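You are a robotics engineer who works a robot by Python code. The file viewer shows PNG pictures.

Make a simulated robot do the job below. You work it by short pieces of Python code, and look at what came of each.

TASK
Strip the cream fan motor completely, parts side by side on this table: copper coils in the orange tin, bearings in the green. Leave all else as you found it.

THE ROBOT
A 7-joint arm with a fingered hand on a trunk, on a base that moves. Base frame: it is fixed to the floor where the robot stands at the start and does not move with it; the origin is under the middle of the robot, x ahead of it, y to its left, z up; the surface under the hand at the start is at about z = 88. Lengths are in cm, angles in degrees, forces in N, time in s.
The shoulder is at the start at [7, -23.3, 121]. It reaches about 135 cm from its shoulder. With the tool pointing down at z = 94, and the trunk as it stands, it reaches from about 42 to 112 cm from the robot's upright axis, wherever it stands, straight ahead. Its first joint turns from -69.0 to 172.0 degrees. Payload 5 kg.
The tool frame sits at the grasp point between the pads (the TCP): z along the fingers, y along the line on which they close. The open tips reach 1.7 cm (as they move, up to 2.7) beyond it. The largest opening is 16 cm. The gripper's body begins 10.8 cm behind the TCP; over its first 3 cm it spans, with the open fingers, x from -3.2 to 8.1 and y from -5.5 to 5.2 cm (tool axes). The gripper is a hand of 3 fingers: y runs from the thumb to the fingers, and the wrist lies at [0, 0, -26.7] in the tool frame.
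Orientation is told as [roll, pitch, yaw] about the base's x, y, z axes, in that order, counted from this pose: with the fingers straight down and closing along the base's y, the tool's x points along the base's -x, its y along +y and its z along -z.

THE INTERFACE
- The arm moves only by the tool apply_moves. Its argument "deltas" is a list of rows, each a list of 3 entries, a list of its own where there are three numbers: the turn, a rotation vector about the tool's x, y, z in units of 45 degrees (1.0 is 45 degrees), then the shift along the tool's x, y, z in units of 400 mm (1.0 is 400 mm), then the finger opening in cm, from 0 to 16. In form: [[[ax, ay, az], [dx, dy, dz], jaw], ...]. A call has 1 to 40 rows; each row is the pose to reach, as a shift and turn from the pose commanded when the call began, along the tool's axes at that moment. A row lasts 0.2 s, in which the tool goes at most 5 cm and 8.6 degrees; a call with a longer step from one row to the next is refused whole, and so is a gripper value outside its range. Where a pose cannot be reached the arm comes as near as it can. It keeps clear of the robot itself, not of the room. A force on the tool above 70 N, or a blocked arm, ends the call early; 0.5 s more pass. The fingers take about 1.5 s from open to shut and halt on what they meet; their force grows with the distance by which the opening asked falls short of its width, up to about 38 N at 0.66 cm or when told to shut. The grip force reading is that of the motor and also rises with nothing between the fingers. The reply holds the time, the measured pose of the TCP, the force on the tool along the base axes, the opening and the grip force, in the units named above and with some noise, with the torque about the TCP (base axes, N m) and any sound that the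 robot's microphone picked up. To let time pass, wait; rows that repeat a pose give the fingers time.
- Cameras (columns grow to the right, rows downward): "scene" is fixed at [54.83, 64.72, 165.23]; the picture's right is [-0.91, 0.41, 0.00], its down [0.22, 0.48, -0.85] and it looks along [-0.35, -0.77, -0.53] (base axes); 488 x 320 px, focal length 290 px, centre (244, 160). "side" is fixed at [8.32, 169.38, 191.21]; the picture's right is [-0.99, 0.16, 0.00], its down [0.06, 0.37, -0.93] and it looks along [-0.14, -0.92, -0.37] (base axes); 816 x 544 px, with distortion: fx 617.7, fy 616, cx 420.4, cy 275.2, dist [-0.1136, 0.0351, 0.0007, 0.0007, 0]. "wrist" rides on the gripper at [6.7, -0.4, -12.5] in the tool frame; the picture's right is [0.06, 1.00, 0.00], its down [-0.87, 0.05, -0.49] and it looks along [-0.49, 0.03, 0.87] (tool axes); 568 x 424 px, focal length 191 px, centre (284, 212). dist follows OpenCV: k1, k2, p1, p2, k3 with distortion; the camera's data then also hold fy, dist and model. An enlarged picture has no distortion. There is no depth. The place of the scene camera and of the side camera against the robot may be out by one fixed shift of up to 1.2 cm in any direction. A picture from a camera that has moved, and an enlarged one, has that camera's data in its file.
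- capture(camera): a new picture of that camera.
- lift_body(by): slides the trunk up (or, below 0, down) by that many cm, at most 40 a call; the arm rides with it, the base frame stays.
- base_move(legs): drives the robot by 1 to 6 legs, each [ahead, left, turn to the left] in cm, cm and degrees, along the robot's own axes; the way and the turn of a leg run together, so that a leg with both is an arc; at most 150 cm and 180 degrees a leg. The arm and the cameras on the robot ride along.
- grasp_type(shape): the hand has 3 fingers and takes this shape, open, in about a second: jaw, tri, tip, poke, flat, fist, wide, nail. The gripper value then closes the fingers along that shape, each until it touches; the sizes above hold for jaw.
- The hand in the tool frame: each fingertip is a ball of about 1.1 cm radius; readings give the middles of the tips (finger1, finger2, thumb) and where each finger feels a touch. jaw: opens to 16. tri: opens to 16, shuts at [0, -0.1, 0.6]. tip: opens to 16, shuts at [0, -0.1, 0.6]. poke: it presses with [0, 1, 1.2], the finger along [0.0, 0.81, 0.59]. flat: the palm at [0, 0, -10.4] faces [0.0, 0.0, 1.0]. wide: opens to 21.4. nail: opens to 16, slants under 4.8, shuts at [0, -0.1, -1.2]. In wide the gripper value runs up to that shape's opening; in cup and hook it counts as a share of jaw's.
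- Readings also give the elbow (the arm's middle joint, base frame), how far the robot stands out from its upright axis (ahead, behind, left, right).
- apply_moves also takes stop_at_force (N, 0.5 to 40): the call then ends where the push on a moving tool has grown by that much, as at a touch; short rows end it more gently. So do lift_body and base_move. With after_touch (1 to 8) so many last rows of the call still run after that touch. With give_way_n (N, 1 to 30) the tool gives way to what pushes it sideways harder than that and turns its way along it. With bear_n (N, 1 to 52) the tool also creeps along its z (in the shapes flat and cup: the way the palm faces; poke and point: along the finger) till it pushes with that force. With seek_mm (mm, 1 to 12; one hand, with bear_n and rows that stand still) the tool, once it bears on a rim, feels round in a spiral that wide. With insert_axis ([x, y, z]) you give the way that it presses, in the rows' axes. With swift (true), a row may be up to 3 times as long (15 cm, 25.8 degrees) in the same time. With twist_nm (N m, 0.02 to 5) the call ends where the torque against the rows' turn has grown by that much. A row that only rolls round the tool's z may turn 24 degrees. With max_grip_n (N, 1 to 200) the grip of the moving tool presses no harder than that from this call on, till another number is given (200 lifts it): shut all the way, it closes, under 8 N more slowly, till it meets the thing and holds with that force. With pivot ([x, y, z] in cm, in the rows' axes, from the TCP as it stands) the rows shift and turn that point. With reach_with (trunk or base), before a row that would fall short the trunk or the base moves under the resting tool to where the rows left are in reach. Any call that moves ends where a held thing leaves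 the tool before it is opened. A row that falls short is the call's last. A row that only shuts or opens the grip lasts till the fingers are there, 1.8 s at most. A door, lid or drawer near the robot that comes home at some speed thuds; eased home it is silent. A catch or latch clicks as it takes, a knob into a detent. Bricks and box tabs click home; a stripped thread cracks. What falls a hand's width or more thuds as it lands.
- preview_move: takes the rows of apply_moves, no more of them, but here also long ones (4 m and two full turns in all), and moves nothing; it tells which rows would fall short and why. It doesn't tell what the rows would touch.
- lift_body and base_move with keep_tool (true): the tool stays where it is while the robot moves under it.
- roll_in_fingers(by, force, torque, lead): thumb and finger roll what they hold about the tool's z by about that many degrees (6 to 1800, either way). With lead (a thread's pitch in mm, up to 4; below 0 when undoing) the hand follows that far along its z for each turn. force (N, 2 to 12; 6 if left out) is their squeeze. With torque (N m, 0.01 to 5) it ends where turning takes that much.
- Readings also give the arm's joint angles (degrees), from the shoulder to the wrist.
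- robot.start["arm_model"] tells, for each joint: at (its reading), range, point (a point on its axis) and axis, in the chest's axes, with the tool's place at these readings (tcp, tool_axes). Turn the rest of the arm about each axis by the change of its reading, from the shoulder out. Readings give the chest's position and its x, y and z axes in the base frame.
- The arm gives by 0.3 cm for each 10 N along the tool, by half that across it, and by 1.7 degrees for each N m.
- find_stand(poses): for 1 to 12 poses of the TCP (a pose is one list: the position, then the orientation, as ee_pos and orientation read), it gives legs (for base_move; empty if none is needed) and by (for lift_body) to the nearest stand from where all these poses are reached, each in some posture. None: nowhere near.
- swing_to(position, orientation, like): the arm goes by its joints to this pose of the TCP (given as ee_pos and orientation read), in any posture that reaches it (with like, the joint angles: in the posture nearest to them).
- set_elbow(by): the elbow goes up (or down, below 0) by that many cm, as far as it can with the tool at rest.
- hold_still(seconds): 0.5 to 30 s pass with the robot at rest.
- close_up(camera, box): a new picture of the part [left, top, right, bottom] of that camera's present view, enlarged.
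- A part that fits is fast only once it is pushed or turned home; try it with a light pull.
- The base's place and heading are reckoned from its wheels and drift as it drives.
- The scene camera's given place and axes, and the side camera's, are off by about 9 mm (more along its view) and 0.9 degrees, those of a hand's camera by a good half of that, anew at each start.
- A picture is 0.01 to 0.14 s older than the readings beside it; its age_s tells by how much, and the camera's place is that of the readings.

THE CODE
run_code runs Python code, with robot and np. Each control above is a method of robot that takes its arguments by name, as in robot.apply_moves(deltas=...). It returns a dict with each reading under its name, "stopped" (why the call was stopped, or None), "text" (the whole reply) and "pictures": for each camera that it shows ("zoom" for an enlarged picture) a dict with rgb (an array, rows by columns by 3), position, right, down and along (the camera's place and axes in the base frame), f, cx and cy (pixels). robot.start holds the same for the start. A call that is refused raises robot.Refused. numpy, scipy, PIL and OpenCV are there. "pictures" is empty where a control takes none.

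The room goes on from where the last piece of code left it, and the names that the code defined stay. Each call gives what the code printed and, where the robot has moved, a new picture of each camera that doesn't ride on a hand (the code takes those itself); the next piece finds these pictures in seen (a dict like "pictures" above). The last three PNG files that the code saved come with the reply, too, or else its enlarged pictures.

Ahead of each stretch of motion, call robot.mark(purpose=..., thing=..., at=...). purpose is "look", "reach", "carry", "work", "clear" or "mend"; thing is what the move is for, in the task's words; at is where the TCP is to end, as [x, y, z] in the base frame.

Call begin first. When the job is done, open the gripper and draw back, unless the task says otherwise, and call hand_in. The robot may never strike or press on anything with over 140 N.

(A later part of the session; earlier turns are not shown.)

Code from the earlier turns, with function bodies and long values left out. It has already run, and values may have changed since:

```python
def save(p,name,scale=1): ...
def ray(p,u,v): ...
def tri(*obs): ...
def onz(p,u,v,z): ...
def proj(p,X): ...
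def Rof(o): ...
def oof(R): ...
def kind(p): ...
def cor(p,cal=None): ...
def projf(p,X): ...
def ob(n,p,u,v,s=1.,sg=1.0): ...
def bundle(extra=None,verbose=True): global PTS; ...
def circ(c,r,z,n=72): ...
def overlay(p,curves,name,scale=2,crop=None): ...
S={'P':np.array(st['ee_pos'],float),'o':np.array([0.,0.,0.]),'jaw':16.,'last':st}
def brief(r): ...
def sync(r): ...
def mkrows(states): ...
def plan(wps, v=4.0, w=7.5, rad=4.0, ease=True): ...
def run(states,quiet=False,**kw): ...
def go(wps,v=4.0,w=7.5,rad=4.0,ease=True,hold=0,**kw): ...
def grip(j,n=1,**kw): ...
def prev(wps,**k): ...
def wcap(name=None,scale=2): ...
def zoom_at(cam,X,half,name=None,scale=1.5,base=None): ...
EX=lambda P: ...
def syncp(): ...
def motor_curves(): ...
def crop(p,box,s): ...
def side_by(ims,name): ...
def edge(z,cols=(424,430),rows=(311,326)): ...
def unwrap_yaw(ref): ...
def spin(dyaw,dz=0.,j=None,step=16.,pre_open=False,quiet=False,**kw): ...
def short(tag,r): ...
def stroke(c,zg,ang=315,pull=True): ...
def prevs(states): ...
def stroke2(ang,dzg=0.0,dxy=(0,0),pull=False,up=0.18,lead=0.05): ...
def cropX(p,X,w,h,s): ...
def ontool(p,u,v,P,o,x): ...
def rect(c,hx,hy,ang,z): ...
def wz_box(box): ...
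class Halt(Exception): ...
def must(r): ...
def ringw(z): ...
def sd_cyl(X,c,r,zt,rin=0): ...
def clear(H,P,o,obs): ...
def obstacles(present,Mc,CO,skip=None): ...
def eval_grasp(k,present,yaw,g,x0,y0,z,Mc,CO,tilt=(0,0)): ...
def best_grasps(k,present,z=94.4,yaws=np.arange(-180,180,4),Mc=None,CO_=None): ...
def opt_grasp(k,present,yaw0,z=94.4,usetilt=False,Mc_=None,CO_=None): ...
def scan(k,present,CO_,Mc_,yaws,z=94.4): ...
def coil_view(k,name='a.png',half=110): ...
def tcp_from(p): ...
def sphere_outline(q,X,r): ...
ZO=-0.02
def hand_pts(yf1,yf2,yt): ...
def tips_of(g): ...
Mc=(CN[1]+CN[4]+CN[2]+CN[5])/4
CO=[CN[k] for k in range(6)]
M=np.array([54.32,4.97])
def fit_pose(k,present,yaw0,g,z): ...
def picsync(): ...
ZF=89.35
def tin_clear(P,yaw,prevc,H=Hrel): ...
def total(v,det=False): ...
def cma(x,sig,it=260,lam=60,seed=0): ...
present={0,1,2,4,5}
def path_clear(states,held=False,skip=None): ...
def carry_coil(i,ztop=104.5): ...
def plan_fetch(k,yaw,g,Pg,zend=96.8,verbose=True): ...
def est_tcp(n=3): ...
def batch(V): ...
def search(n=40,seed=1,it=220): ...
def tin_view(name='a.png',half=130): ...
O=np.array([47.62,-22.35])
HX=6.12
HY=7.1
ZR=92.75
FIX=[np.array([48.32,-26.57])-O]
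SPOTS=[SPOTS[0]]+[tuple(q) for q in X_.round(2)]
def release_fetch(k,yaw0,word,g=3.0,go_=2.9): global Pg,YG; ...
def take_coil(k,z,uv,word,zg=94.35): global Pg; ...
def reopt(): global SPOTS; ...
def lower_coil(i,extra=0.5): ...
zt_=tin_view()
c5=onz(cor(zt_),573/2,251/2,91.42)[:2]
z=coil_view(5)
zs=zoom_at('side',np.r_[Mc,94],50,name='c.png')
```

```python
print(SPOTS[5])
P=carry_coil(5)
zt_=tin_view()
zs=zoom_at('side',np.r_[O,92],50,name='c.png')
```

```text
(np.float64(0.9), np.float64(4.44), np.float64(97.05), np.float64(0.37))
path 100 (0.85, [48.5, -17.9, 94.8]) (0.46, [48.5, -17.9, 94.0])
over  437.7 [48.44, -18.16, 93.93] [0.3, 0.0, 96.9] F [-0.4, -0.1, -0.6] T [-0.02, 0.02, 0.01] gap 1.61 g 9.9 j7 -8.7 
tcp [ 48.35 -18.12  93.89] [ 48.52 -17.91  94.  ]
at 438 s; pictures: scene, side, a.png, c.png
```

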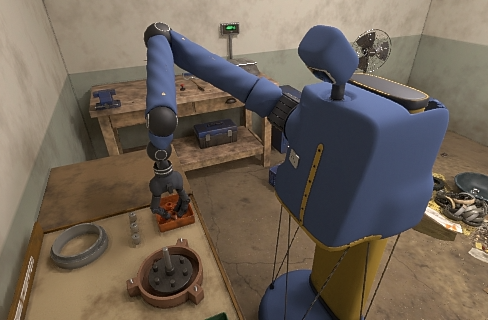

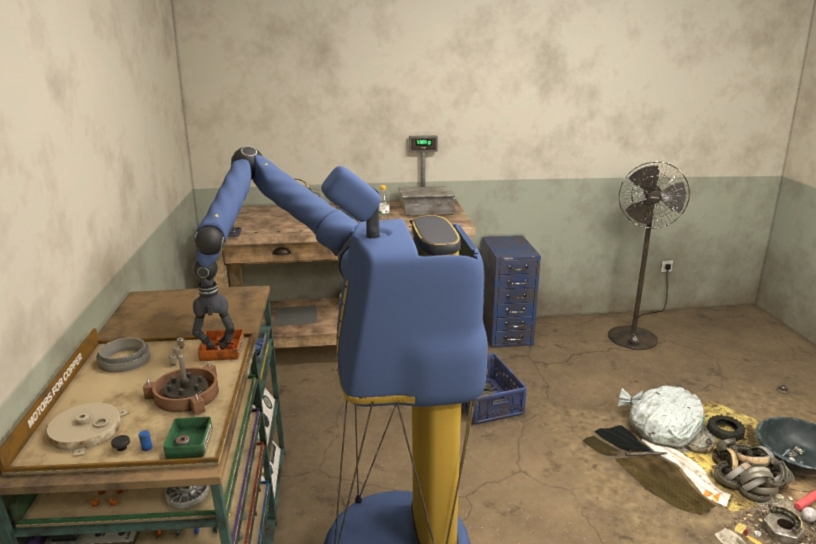

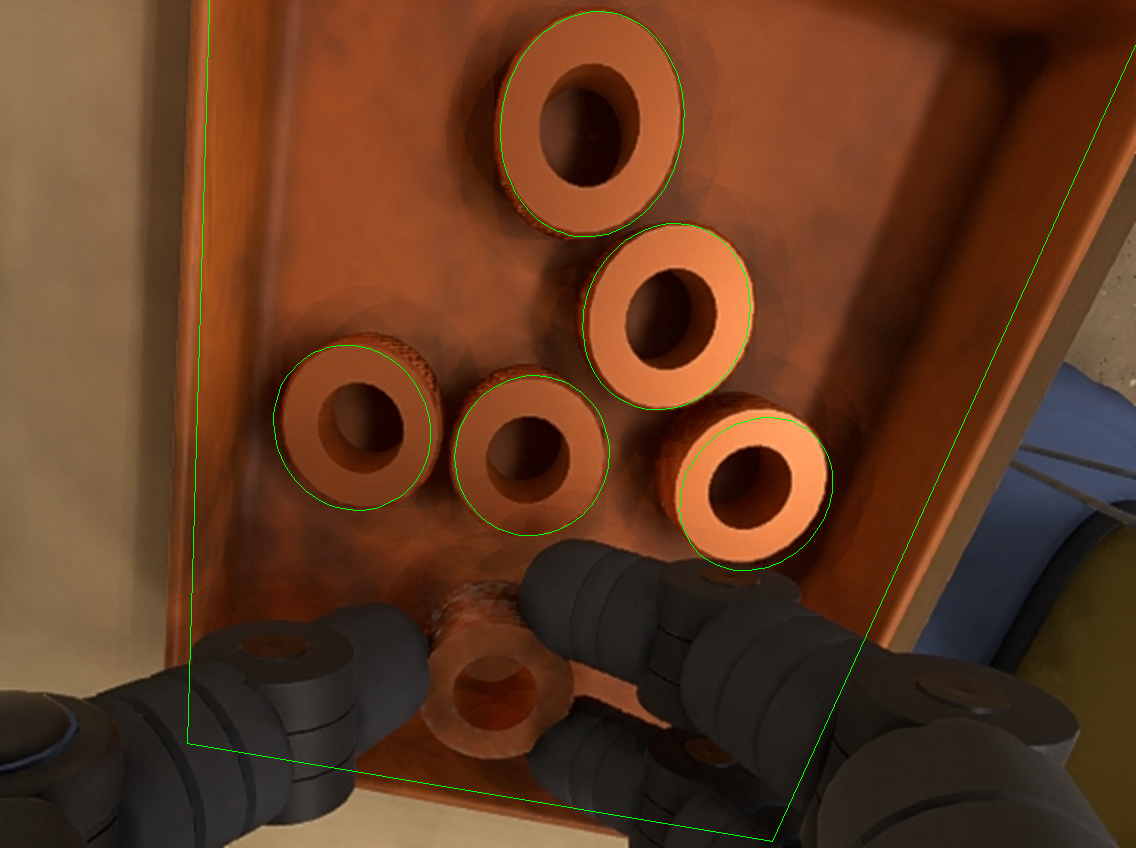

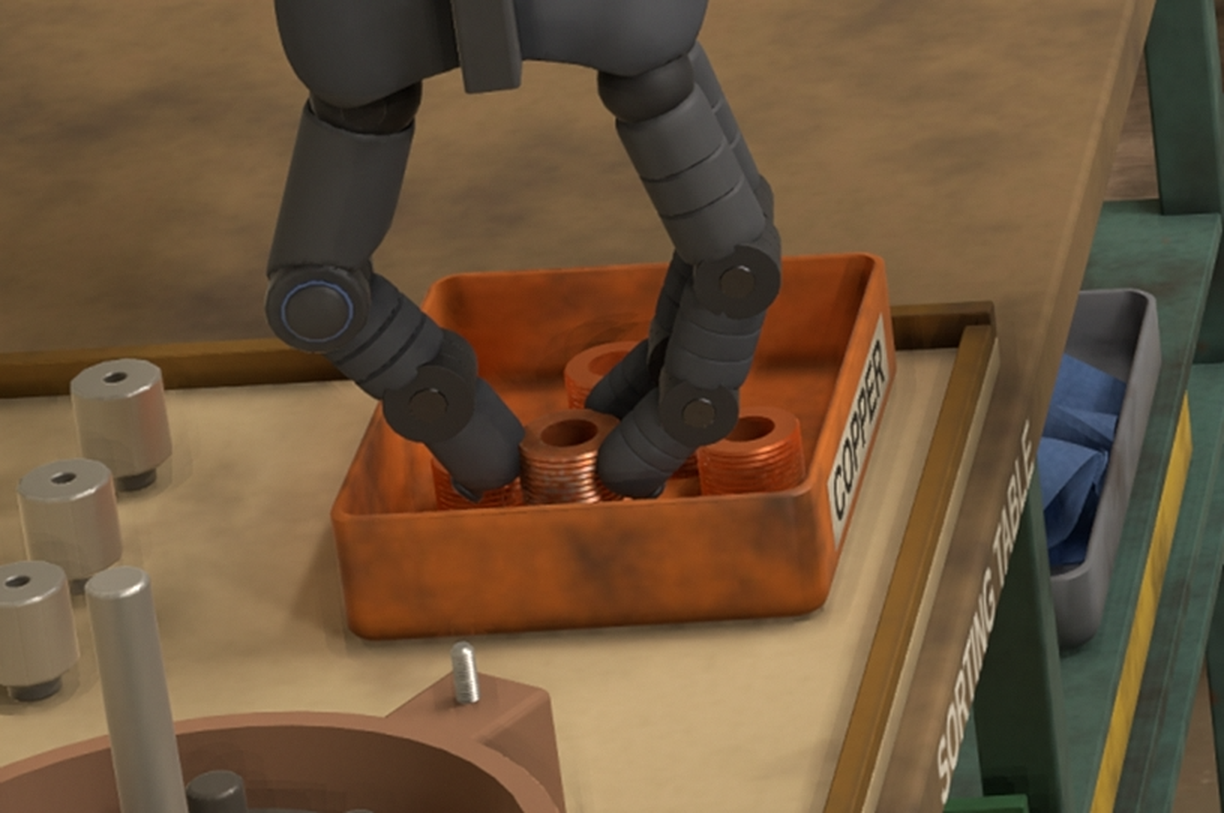

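```python
r=lower_coil(5)
zt_=tin_view()
zs=zoom_at('side',np.r_[Mc,94],50,name='c.png'); zc=zoom_at('scene',np.r_[Mc,93],45,name='b.png',scale=2)
```

```text
down stop 439.5 [48.62, -17.87, 91.44] [0.3, 0.0, 97.0] F [1.0, 0.2, -0.7] T [0.01, 0.03, -0.01] gap 1.55 g 7.5 j7 -8.7 
stopped in row 6: the force on the tool changed by as much as was asked; the commanded pose now lies on the row's line, as far along as the tool got [[0.94, 1.11, 0.57], [-0.99, 1.33, 0.63], [0.11, -1.13, 0.5]]
tcp [ 48.6  -17.86  91.42] [ 48.62 -17.87  91.44]
at 440 s; pictures: scene, side, a.png, c.png, b.png
```

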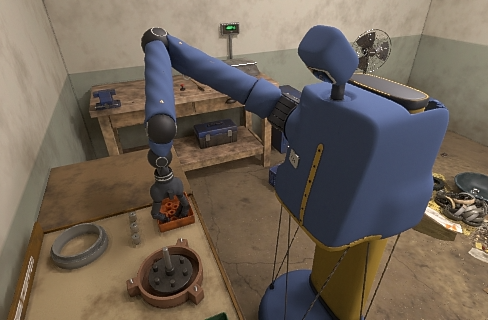

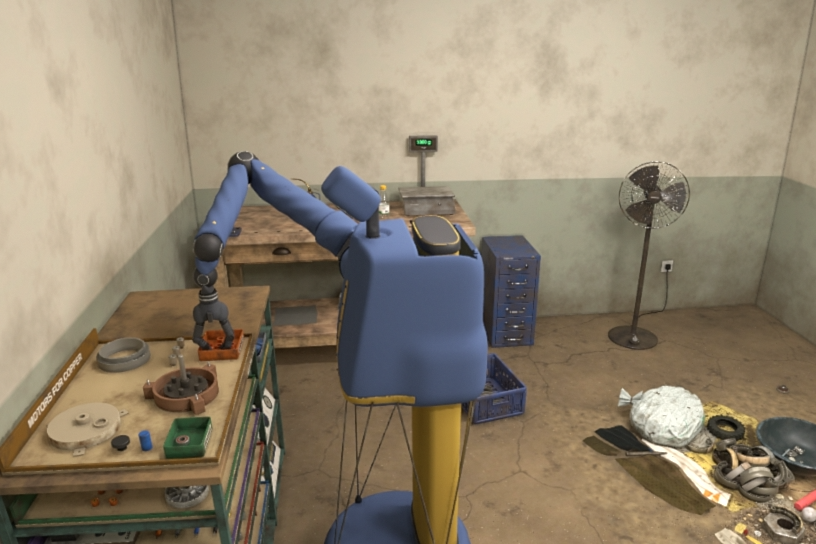

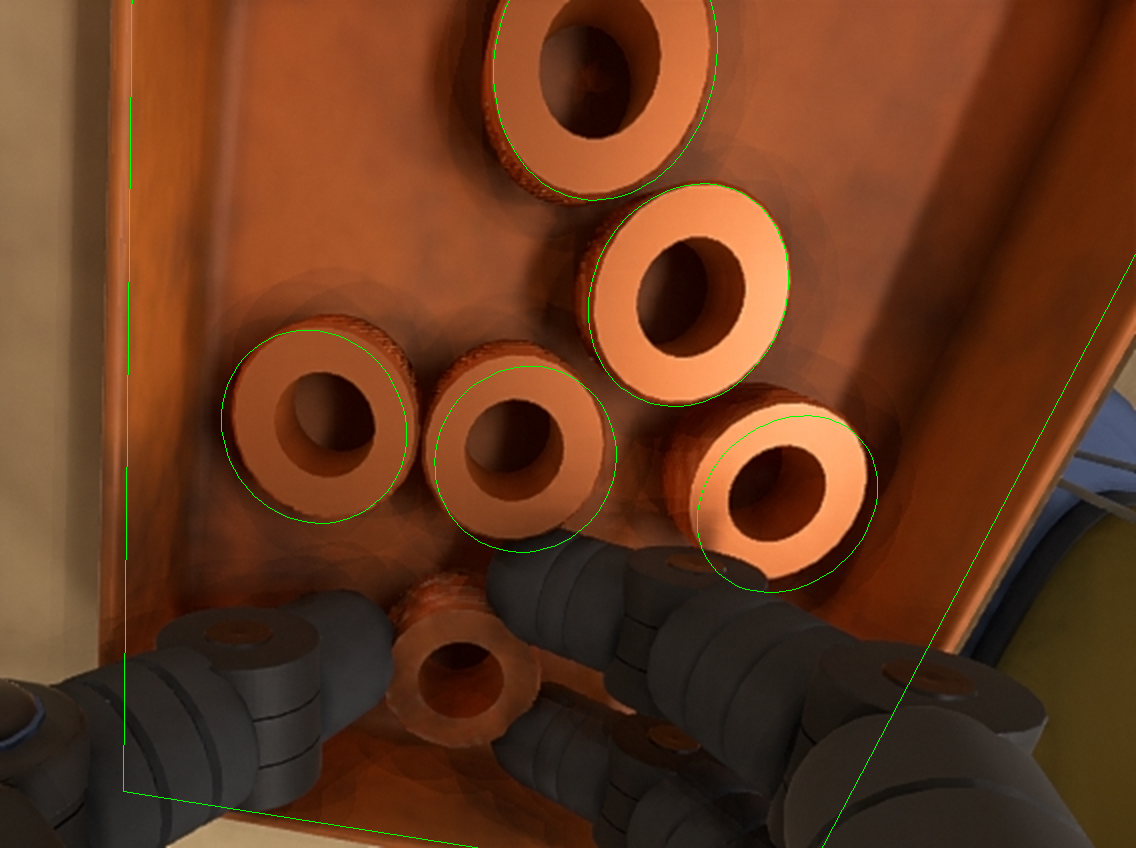

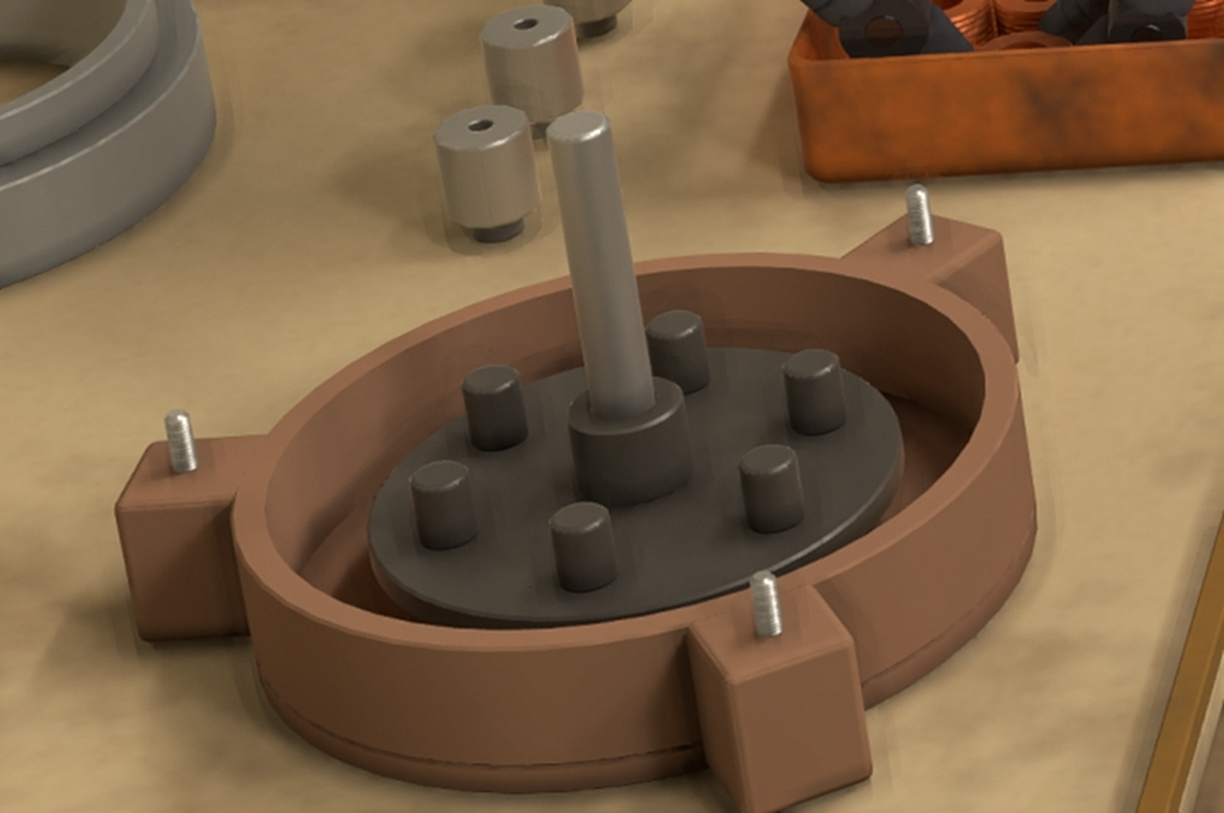

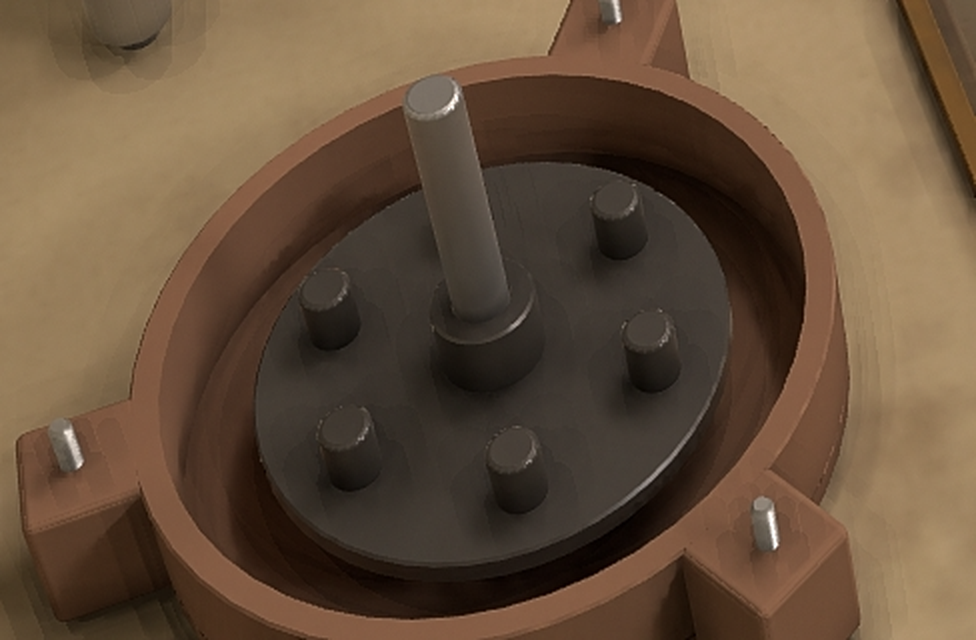

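```python
print(present)
# posts and hub from the still cameras
overlay(zc,[circ(c,0.62,93.9) for c in CO]+[circ(Mc,1.35,94.45),circ(Mc,6.3,92),circ(Mc,0.73,102.2),circ(Mc,6.3,91.2)],'b.png',2)
overlay(zs,[circ(c,0.62,93.9) for c in CO]+[circ(Mc,1.35,94.45),circ(Mc,6.3,92),circ(Mc,0.73,102.2)],'c.png',1.5)
def hub_eval(yaw,g,y0,z):
    o=[0,0,yaw]; R=Rof(o); P=np.r_[Mc,z-0.6]-R@np.array([0,y0,0.6])
    obs=[(c,0.62,93.9+ZO) for c in CO]+[(Mc,6.3,92+ZO)]
    yf,yt=tips_of(g); H=hand_pts(yf,yf,yt)
    return round(clear(H,P,o,obs),2),round(clear(H,P,o,[(Mc,1.35,94.45)]),2),P
for yaw in range(60,135,5): print(yaw,[hub_eval(yaw,g,0.2,z_)[:2] for g,z_ in((3.0,94.3),(3.0,94.5),(3.3,94.5))])
```

```text
set()
60 [(-0.16, 0.3), (-0.08, 0.3), (-0.21, 0.43)]
65 [(-0.11, 0.3), (-0.03, 0.3), (-0.15, 0.43)]
70 [(0.0, 0.3), (0.08, 0.3), (-0.03, 0.43)]
75 [(-0.13, 0.3), (0.02, 0.3), (-0.08, 0.43)]
80 [(-0.19, 0.3), (-0.07, 0.3), (-0.17, 0.43)]
85 [(-0.22, 0.3), (-0.11, 0.3), (-0.19, 0.43)]
90 [(-0.26, 0.3), (-0.14, 0.3), (-0.22, 0.43)]
95 [(-0.22, 0.3), (-0.1, 0.3), (-0.2, 0.43)]
100 [(-0.15, 0.3), (-0.01, 0.3), (-0.11, 0.43)]
105 [(-0.03, 0.3), (0.05, 0.3), (-0.06, 0.43)]
110 [(-0.15, 0.3), (-0.07, 0.3), (-0.18, 0.43)]
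115 [(-0.21, 0.3), (-0.12, 0.3), (-0.25, 0.43)]
120 [(-0.2, 0.3), (-0.12, 0.3), (-0.24, 0.43)]
125 [(-0.14, 0.3), (-0.06, 0.3), (-0.17, 0.43)]
130 [(-0.04, 0.3), (0.06, 0.3), (-0.05, 0.43)]
at 440 s; pictures: b.png, c.png
```

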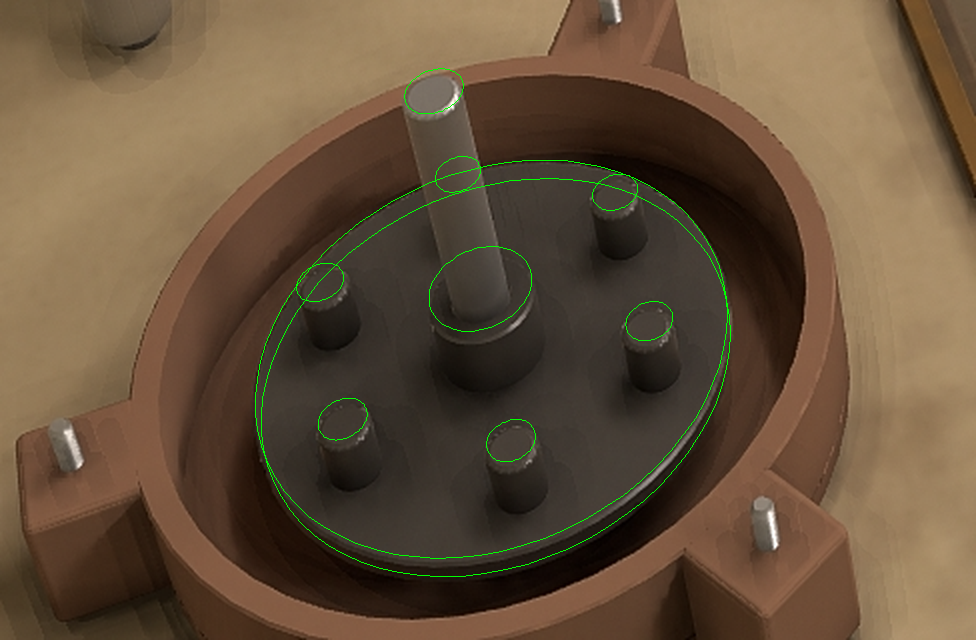

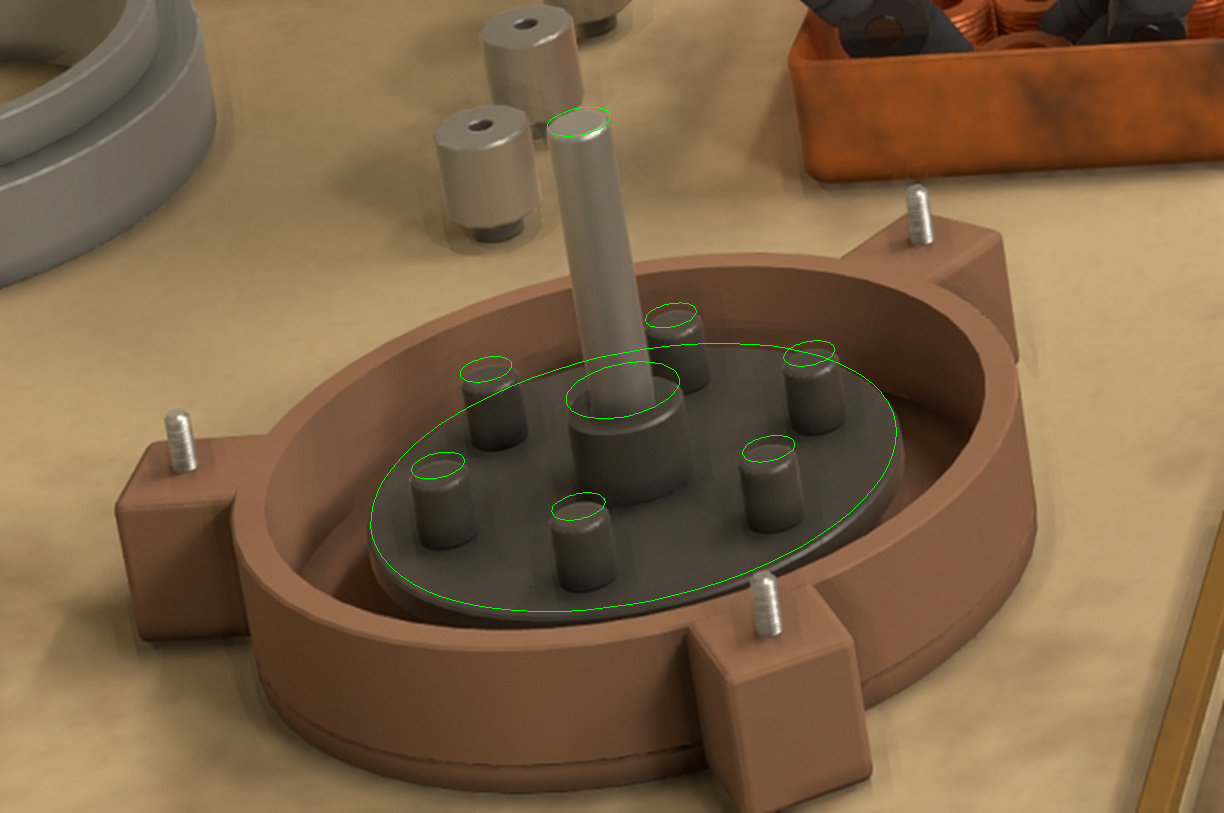

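```python
YS=70.5
_,_,Ph=hub_eval(YS,2.8,0.2,94.3); print(hub_eval(YS,2.8,0.2,94.43),Ph)
dirv=np.array([np.cos(np.radians(YS)),np.sin(np.radians(YS))])
S0=dict(S); S['jaw']=2.8
wps=[dict(z=96.5,r=2.5),dict(p=np.r_[Ph[:2]-dirv*8,98.5],yaw=YS,j=5.0,r=4),dict(p=np.r_[Ph[:2]-dirv*1.0,98.0],j=4.6,r=1),dict(p=np.r_[Ph[:2],96.8],j=2.9)]
s=plan(wps,w=8.2); n0=int(np.argmax(s[:,2]>94.5)); S['P']=s[n0][:3]; S['o']=s[n0][3:6]; pc=path_clear(s[n0+1:]); S.update(S0); print(pc); print(s.round(1))
assert pc[0]>0.5
robot.mark(purpose='clear',thing='copper coil in the orange tin',at=np.r_[S['P'][:2],96].round(1).tolist())
r=must(grip(2.8,n=2,quiet=True)); short('open',r)
robot.mark(purpose='reach',thing='stator of the fan motor, by its hub',at=Ph.round(1).tolist())
r=must(run(s,quiet=True)); short('over',r)
def stator_view(name='a.png',half=110):
    w=wcap(); z=zoom_at('wrist',np.r_[Mc,94.1],half,base=w)
    overlay(z,[circ(c,0.62,93.82) for c in CO]+[circ(Mc,1.35,94.3),circ(Mc,6.3,92),circ(M,8.5,93.12)],name,2); print(tcp_from(w)[0].round(2),S['P'].round(2)); return z
z=stator_view()
zs=zoom_at('side',np.r_[Mc,95],50,name='c.png'); zc=zoom_at('side',np.r_[O,92],50,name='b.png')
```

```text
(0.14, 0.21, array([54.4985283 ,  4.86823863, 94.43      ])) [54.4985283   4.86823863 94.3       ]
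(0.88, [54.5, 4.9, 96.8])
[[ 48.6 -17.9  92.3   0.3   0.   97.    2.8]
 [ 48.6 -17.8  94.4   0.3   0.   97.    2.8]
 [ 49.  -15.9  96.7   0.3   0.   93.6   3.1]
 [ 49.8 -12.1  97.3   0.2   0.   86.9   3.6]
 [ 50.7  -8.2  97.8   0.1   0.   80.2   4.2]
 [ 51.5  -4.4  98.2   0.    0.   74.    4.7]
 [ 52.6  -0.6  98.3   0.    0.   70.7   4.8]
 [ 53.7   2.5  98.1   0.    0.   70.5   4.7]
 [ 54.3   4.3  97.5   0.    0.   70.5   3.9]
 [ 54.5   4.9  96.8   0.    0.   70.5   2.9]]
open  440.9 [48.61, -17.88, 91.48] [0.3, 0.0, 97.0] F [1.2, -0.4, -0.6] T [0.0, 0.02, 0.02] gap 2.99 g 0.0 j7 -8.7 
over  443.4 [54.5, 4.74, 97.03] [-0.2, -0.1, 70.7] F [-0.3, -0.3, 0.1] T [0.01, 0.0, 0.03] gap 3.08 g 1.6 j7 27.7 
[54.52  4.84 97.  ] [54.5   4.87 96.8 ]
at 443 s; pictures: scene, side, a.png, c.png, b.png
```

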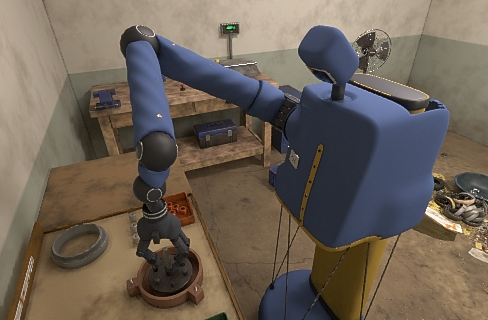

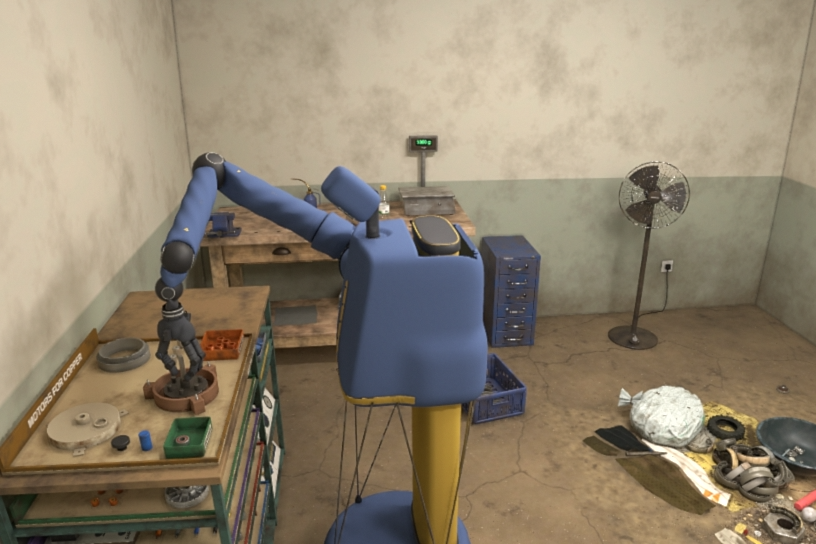

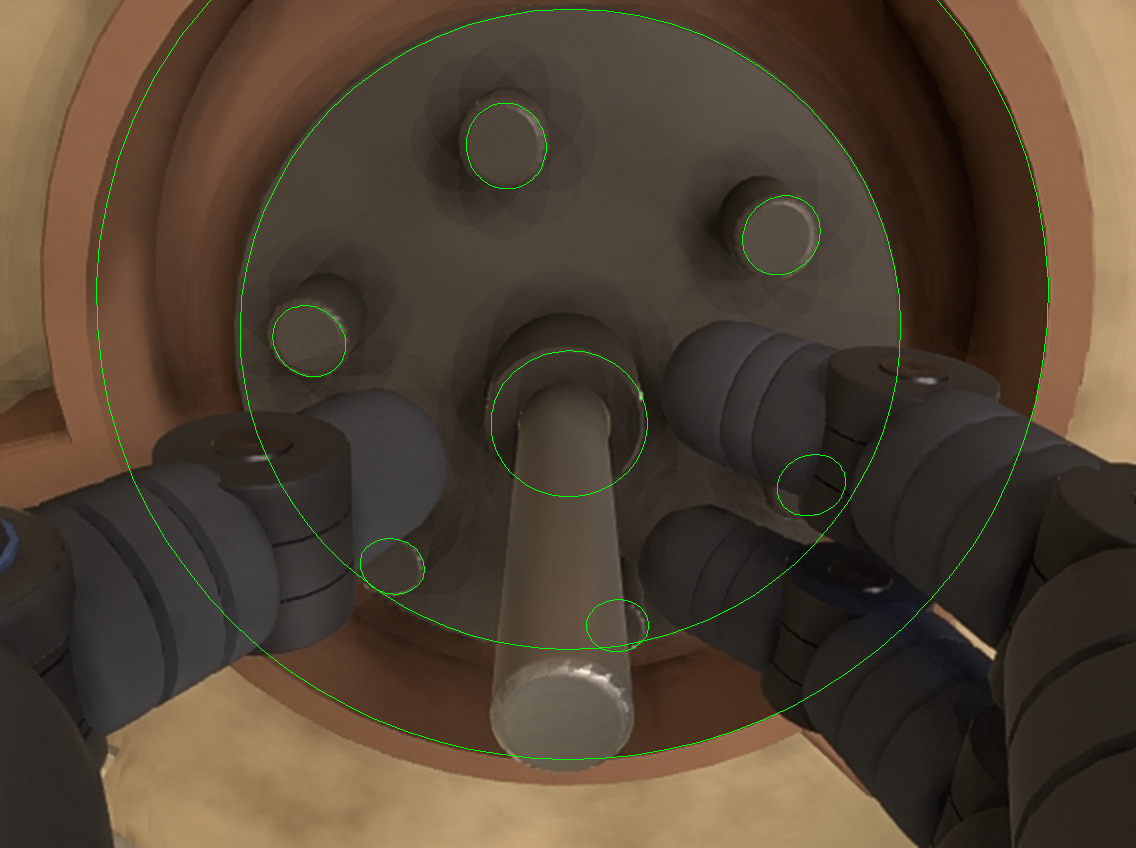

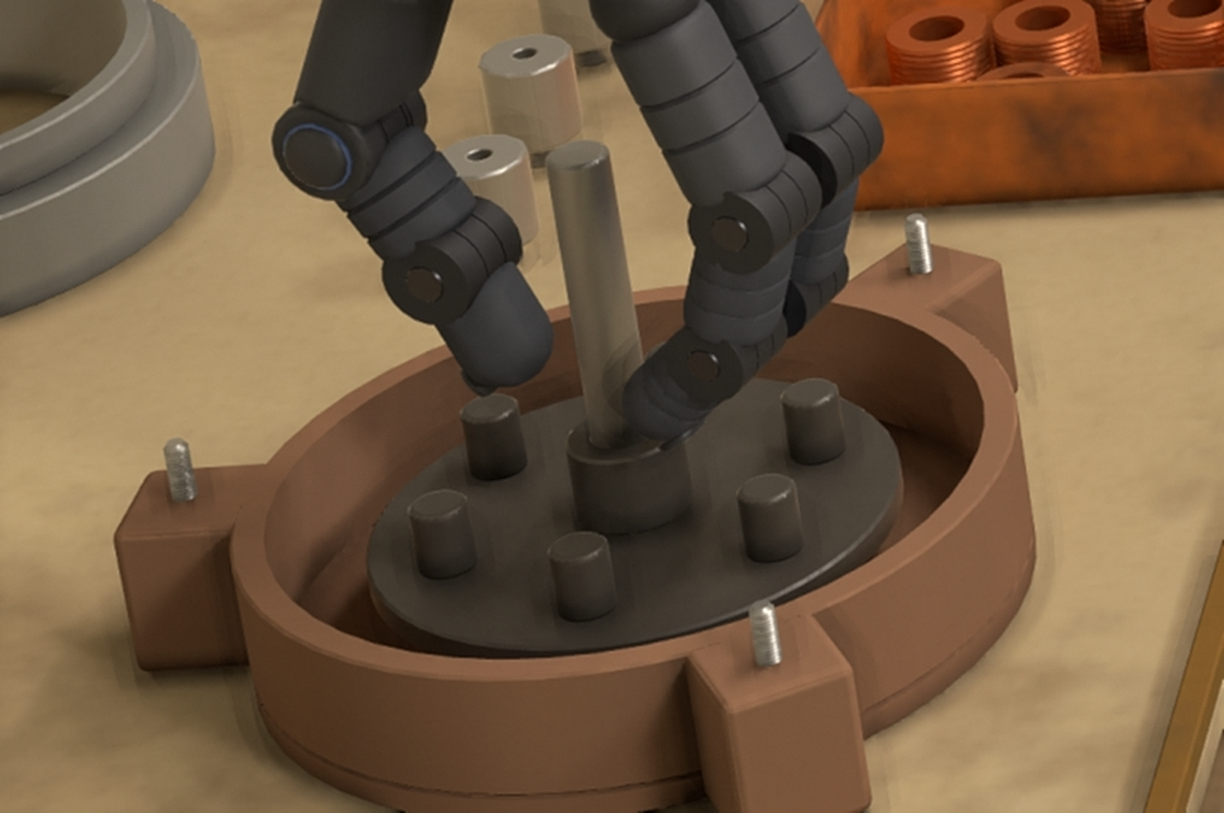

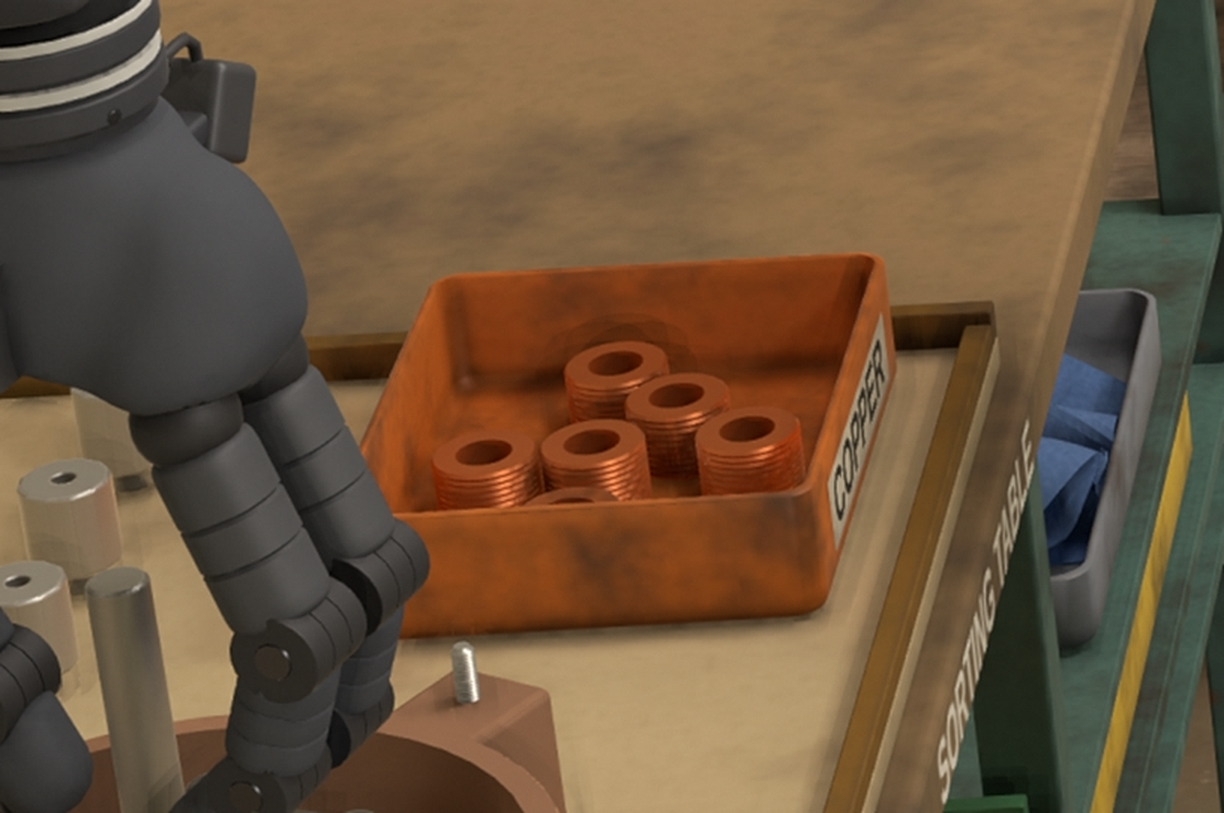

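```python
S['P'][:]=0.6*S['P']+0.4*tcp_from(wcap())[0]
T=np.r_[Ph[:2]+[0.04,-0.04],94.3]
r=go([dict(p=np.r_[T[:2],96.0],r=0.4),dict(z=94.3)],v=0.7,stop_at_force=7,quiet=True); short('down',r); print(r.get('touch'),r['fingertips'])
z=stator_view(); zs=zoom_at('side',np.r_[Mc,95],50,name='c.png')
```

```text
down  444.7 [54.38, 4.82, 94.43] [-0.2, -0.2, 70.7] F [-1.1, 0.5, -0.3] T [0.01, -0.02, -0.02] gap 2.95 g 0.1 j7 27.8 
[None, None, [0.57, -3.6, 0.64]] [[1.54, 2.47, 0.59], [-1.47, 2.49, 0.55], [0.04, -2.66, 0.4]]
[54.45  4.95 94.42] [54.54  4.83 94.3 ]
at 445 s; pictures: scene, side, a.png, c.png
```

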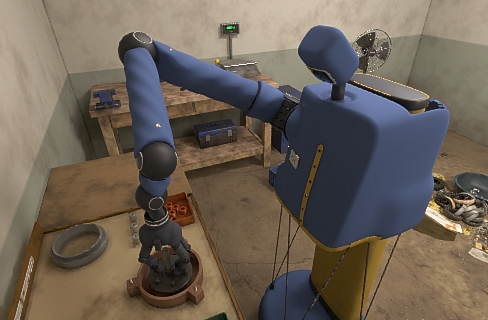

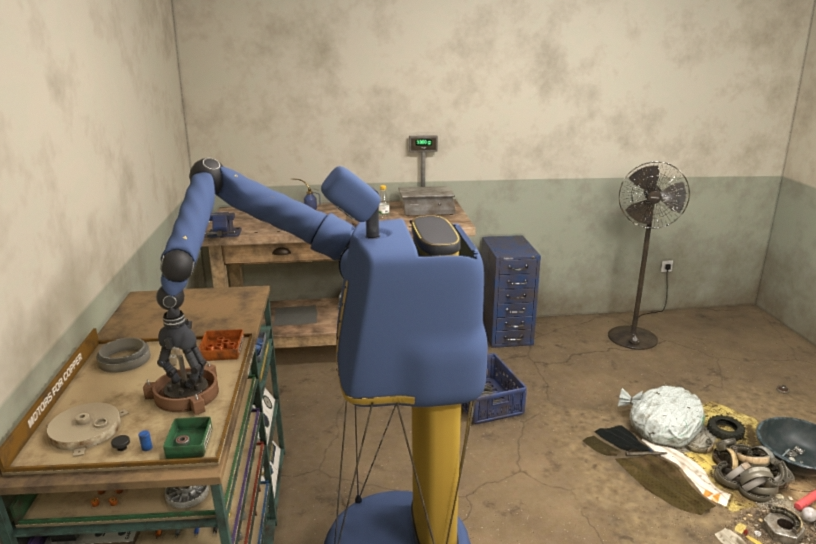

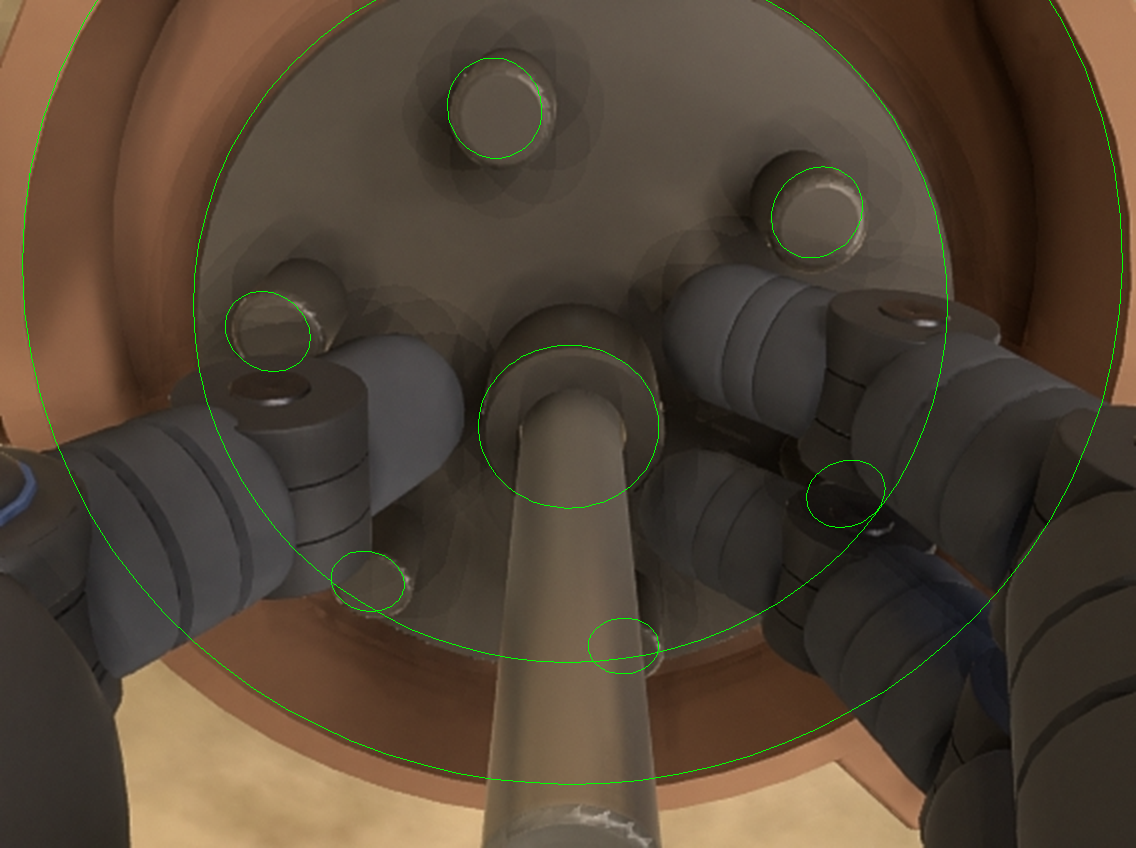

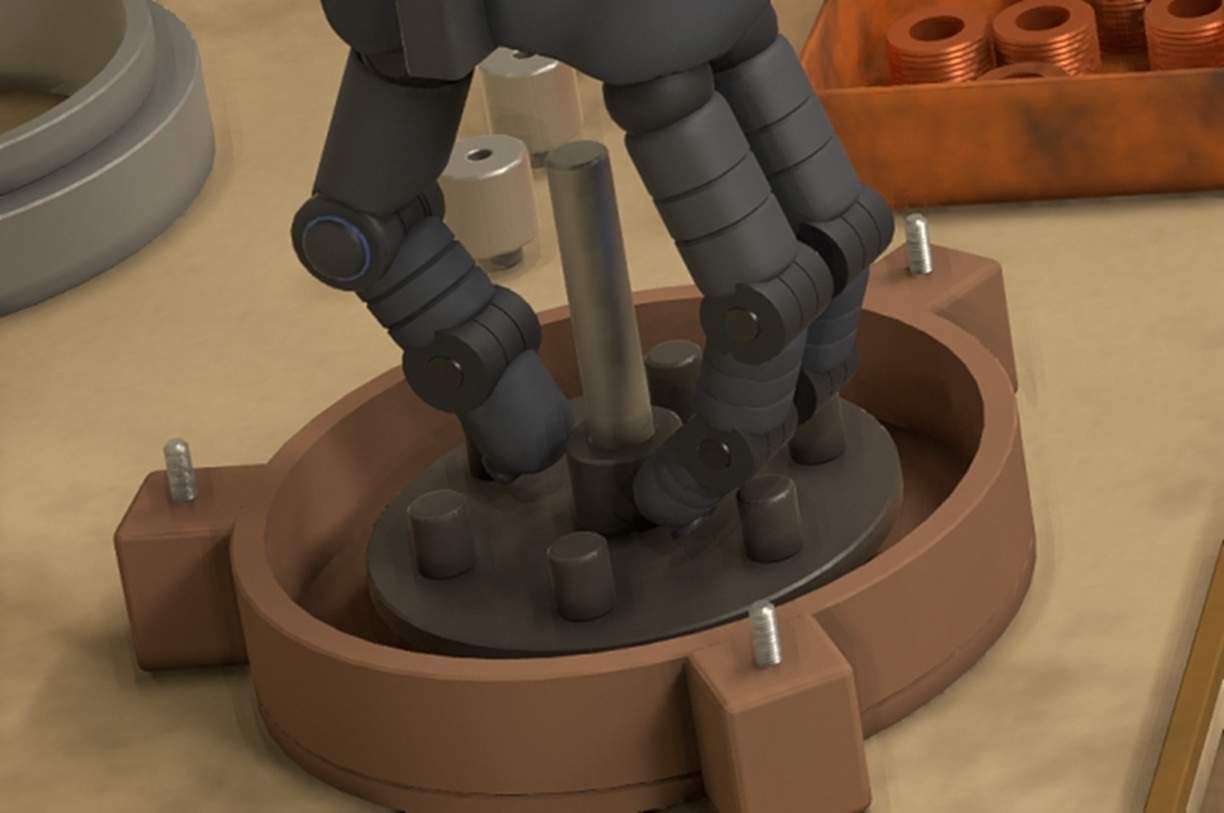

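```python
robot.mark(purpose='work',thing='stator out of the housing',at=[54.5,4.8,96.6])
P=S['P'].copy(); o=S['o'].copy()
r=must(run([np.r_[P[:2],94.15,o,2.45],np.r_[P[:2],94.05,o,2.1],np.r_[P[:2],94.05,o,0],np.r_[P[:2],94.05,o,0]],max_grip_n=25,quiet=True)); short('grip',r); print(r.get('touch'),r['fingertips'])
if len([t for t in r.get('touch',[]) if t])==3 and 1.2<r['finger_gap']<2.3:
    r=go([dict(z=96.7)],v=0.6,hold=0,stop_at_force=18,quiet=True); short('lift',r); print(r['stopped'],r.get('touch'),r['fingertips'])
z=stator_view(); zs=zoom_at('side',np.r_[Mc,95],50,name='c.png'); zc=zoom_at('scene',np.r_[Mc,94],45,name='b.png',scale=2)
```

```text
grip  446.1 [54.57, 4.84, 94.22] [-0.2, -0.2, 70.6] F [0.9, -0.7, 2.4] T [0.01, 0.06, -0.04] gap 2.14 g 25.3 j7 27.9 
[[0.99, 1.03, 0.49], [-0.84, 1.24, 0.5], [-0.07, -0.98, 0.3]] [[1.55, 1.59, 0.45], [-1.46, 1.83, 0.52], [-0.02, -1.93, 0.33]]
lift  447.6 [54.53, 4.92, 96.92] [-0.3, -0.2, 70.7] F [-0.1, 0.0, -7.9] T [0.02, 0.02, 0.01] gap 2.05 g 24.9 j7 27.6 
None [[1.0, 1.16, 0.5], [-0.96, 1.35, 0.45], [-0.06, -1.0, 0.36]] [[1.59, 1.69, 0.47], [-1.46, 1.83, 0.52], [-0.02, -1.93, 0.33]]
[54.56  4.89 96.86] [54.54  4.83 96.7 ]
at 448 s; pictures: scene, side, a.png, c.png, b.png
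```

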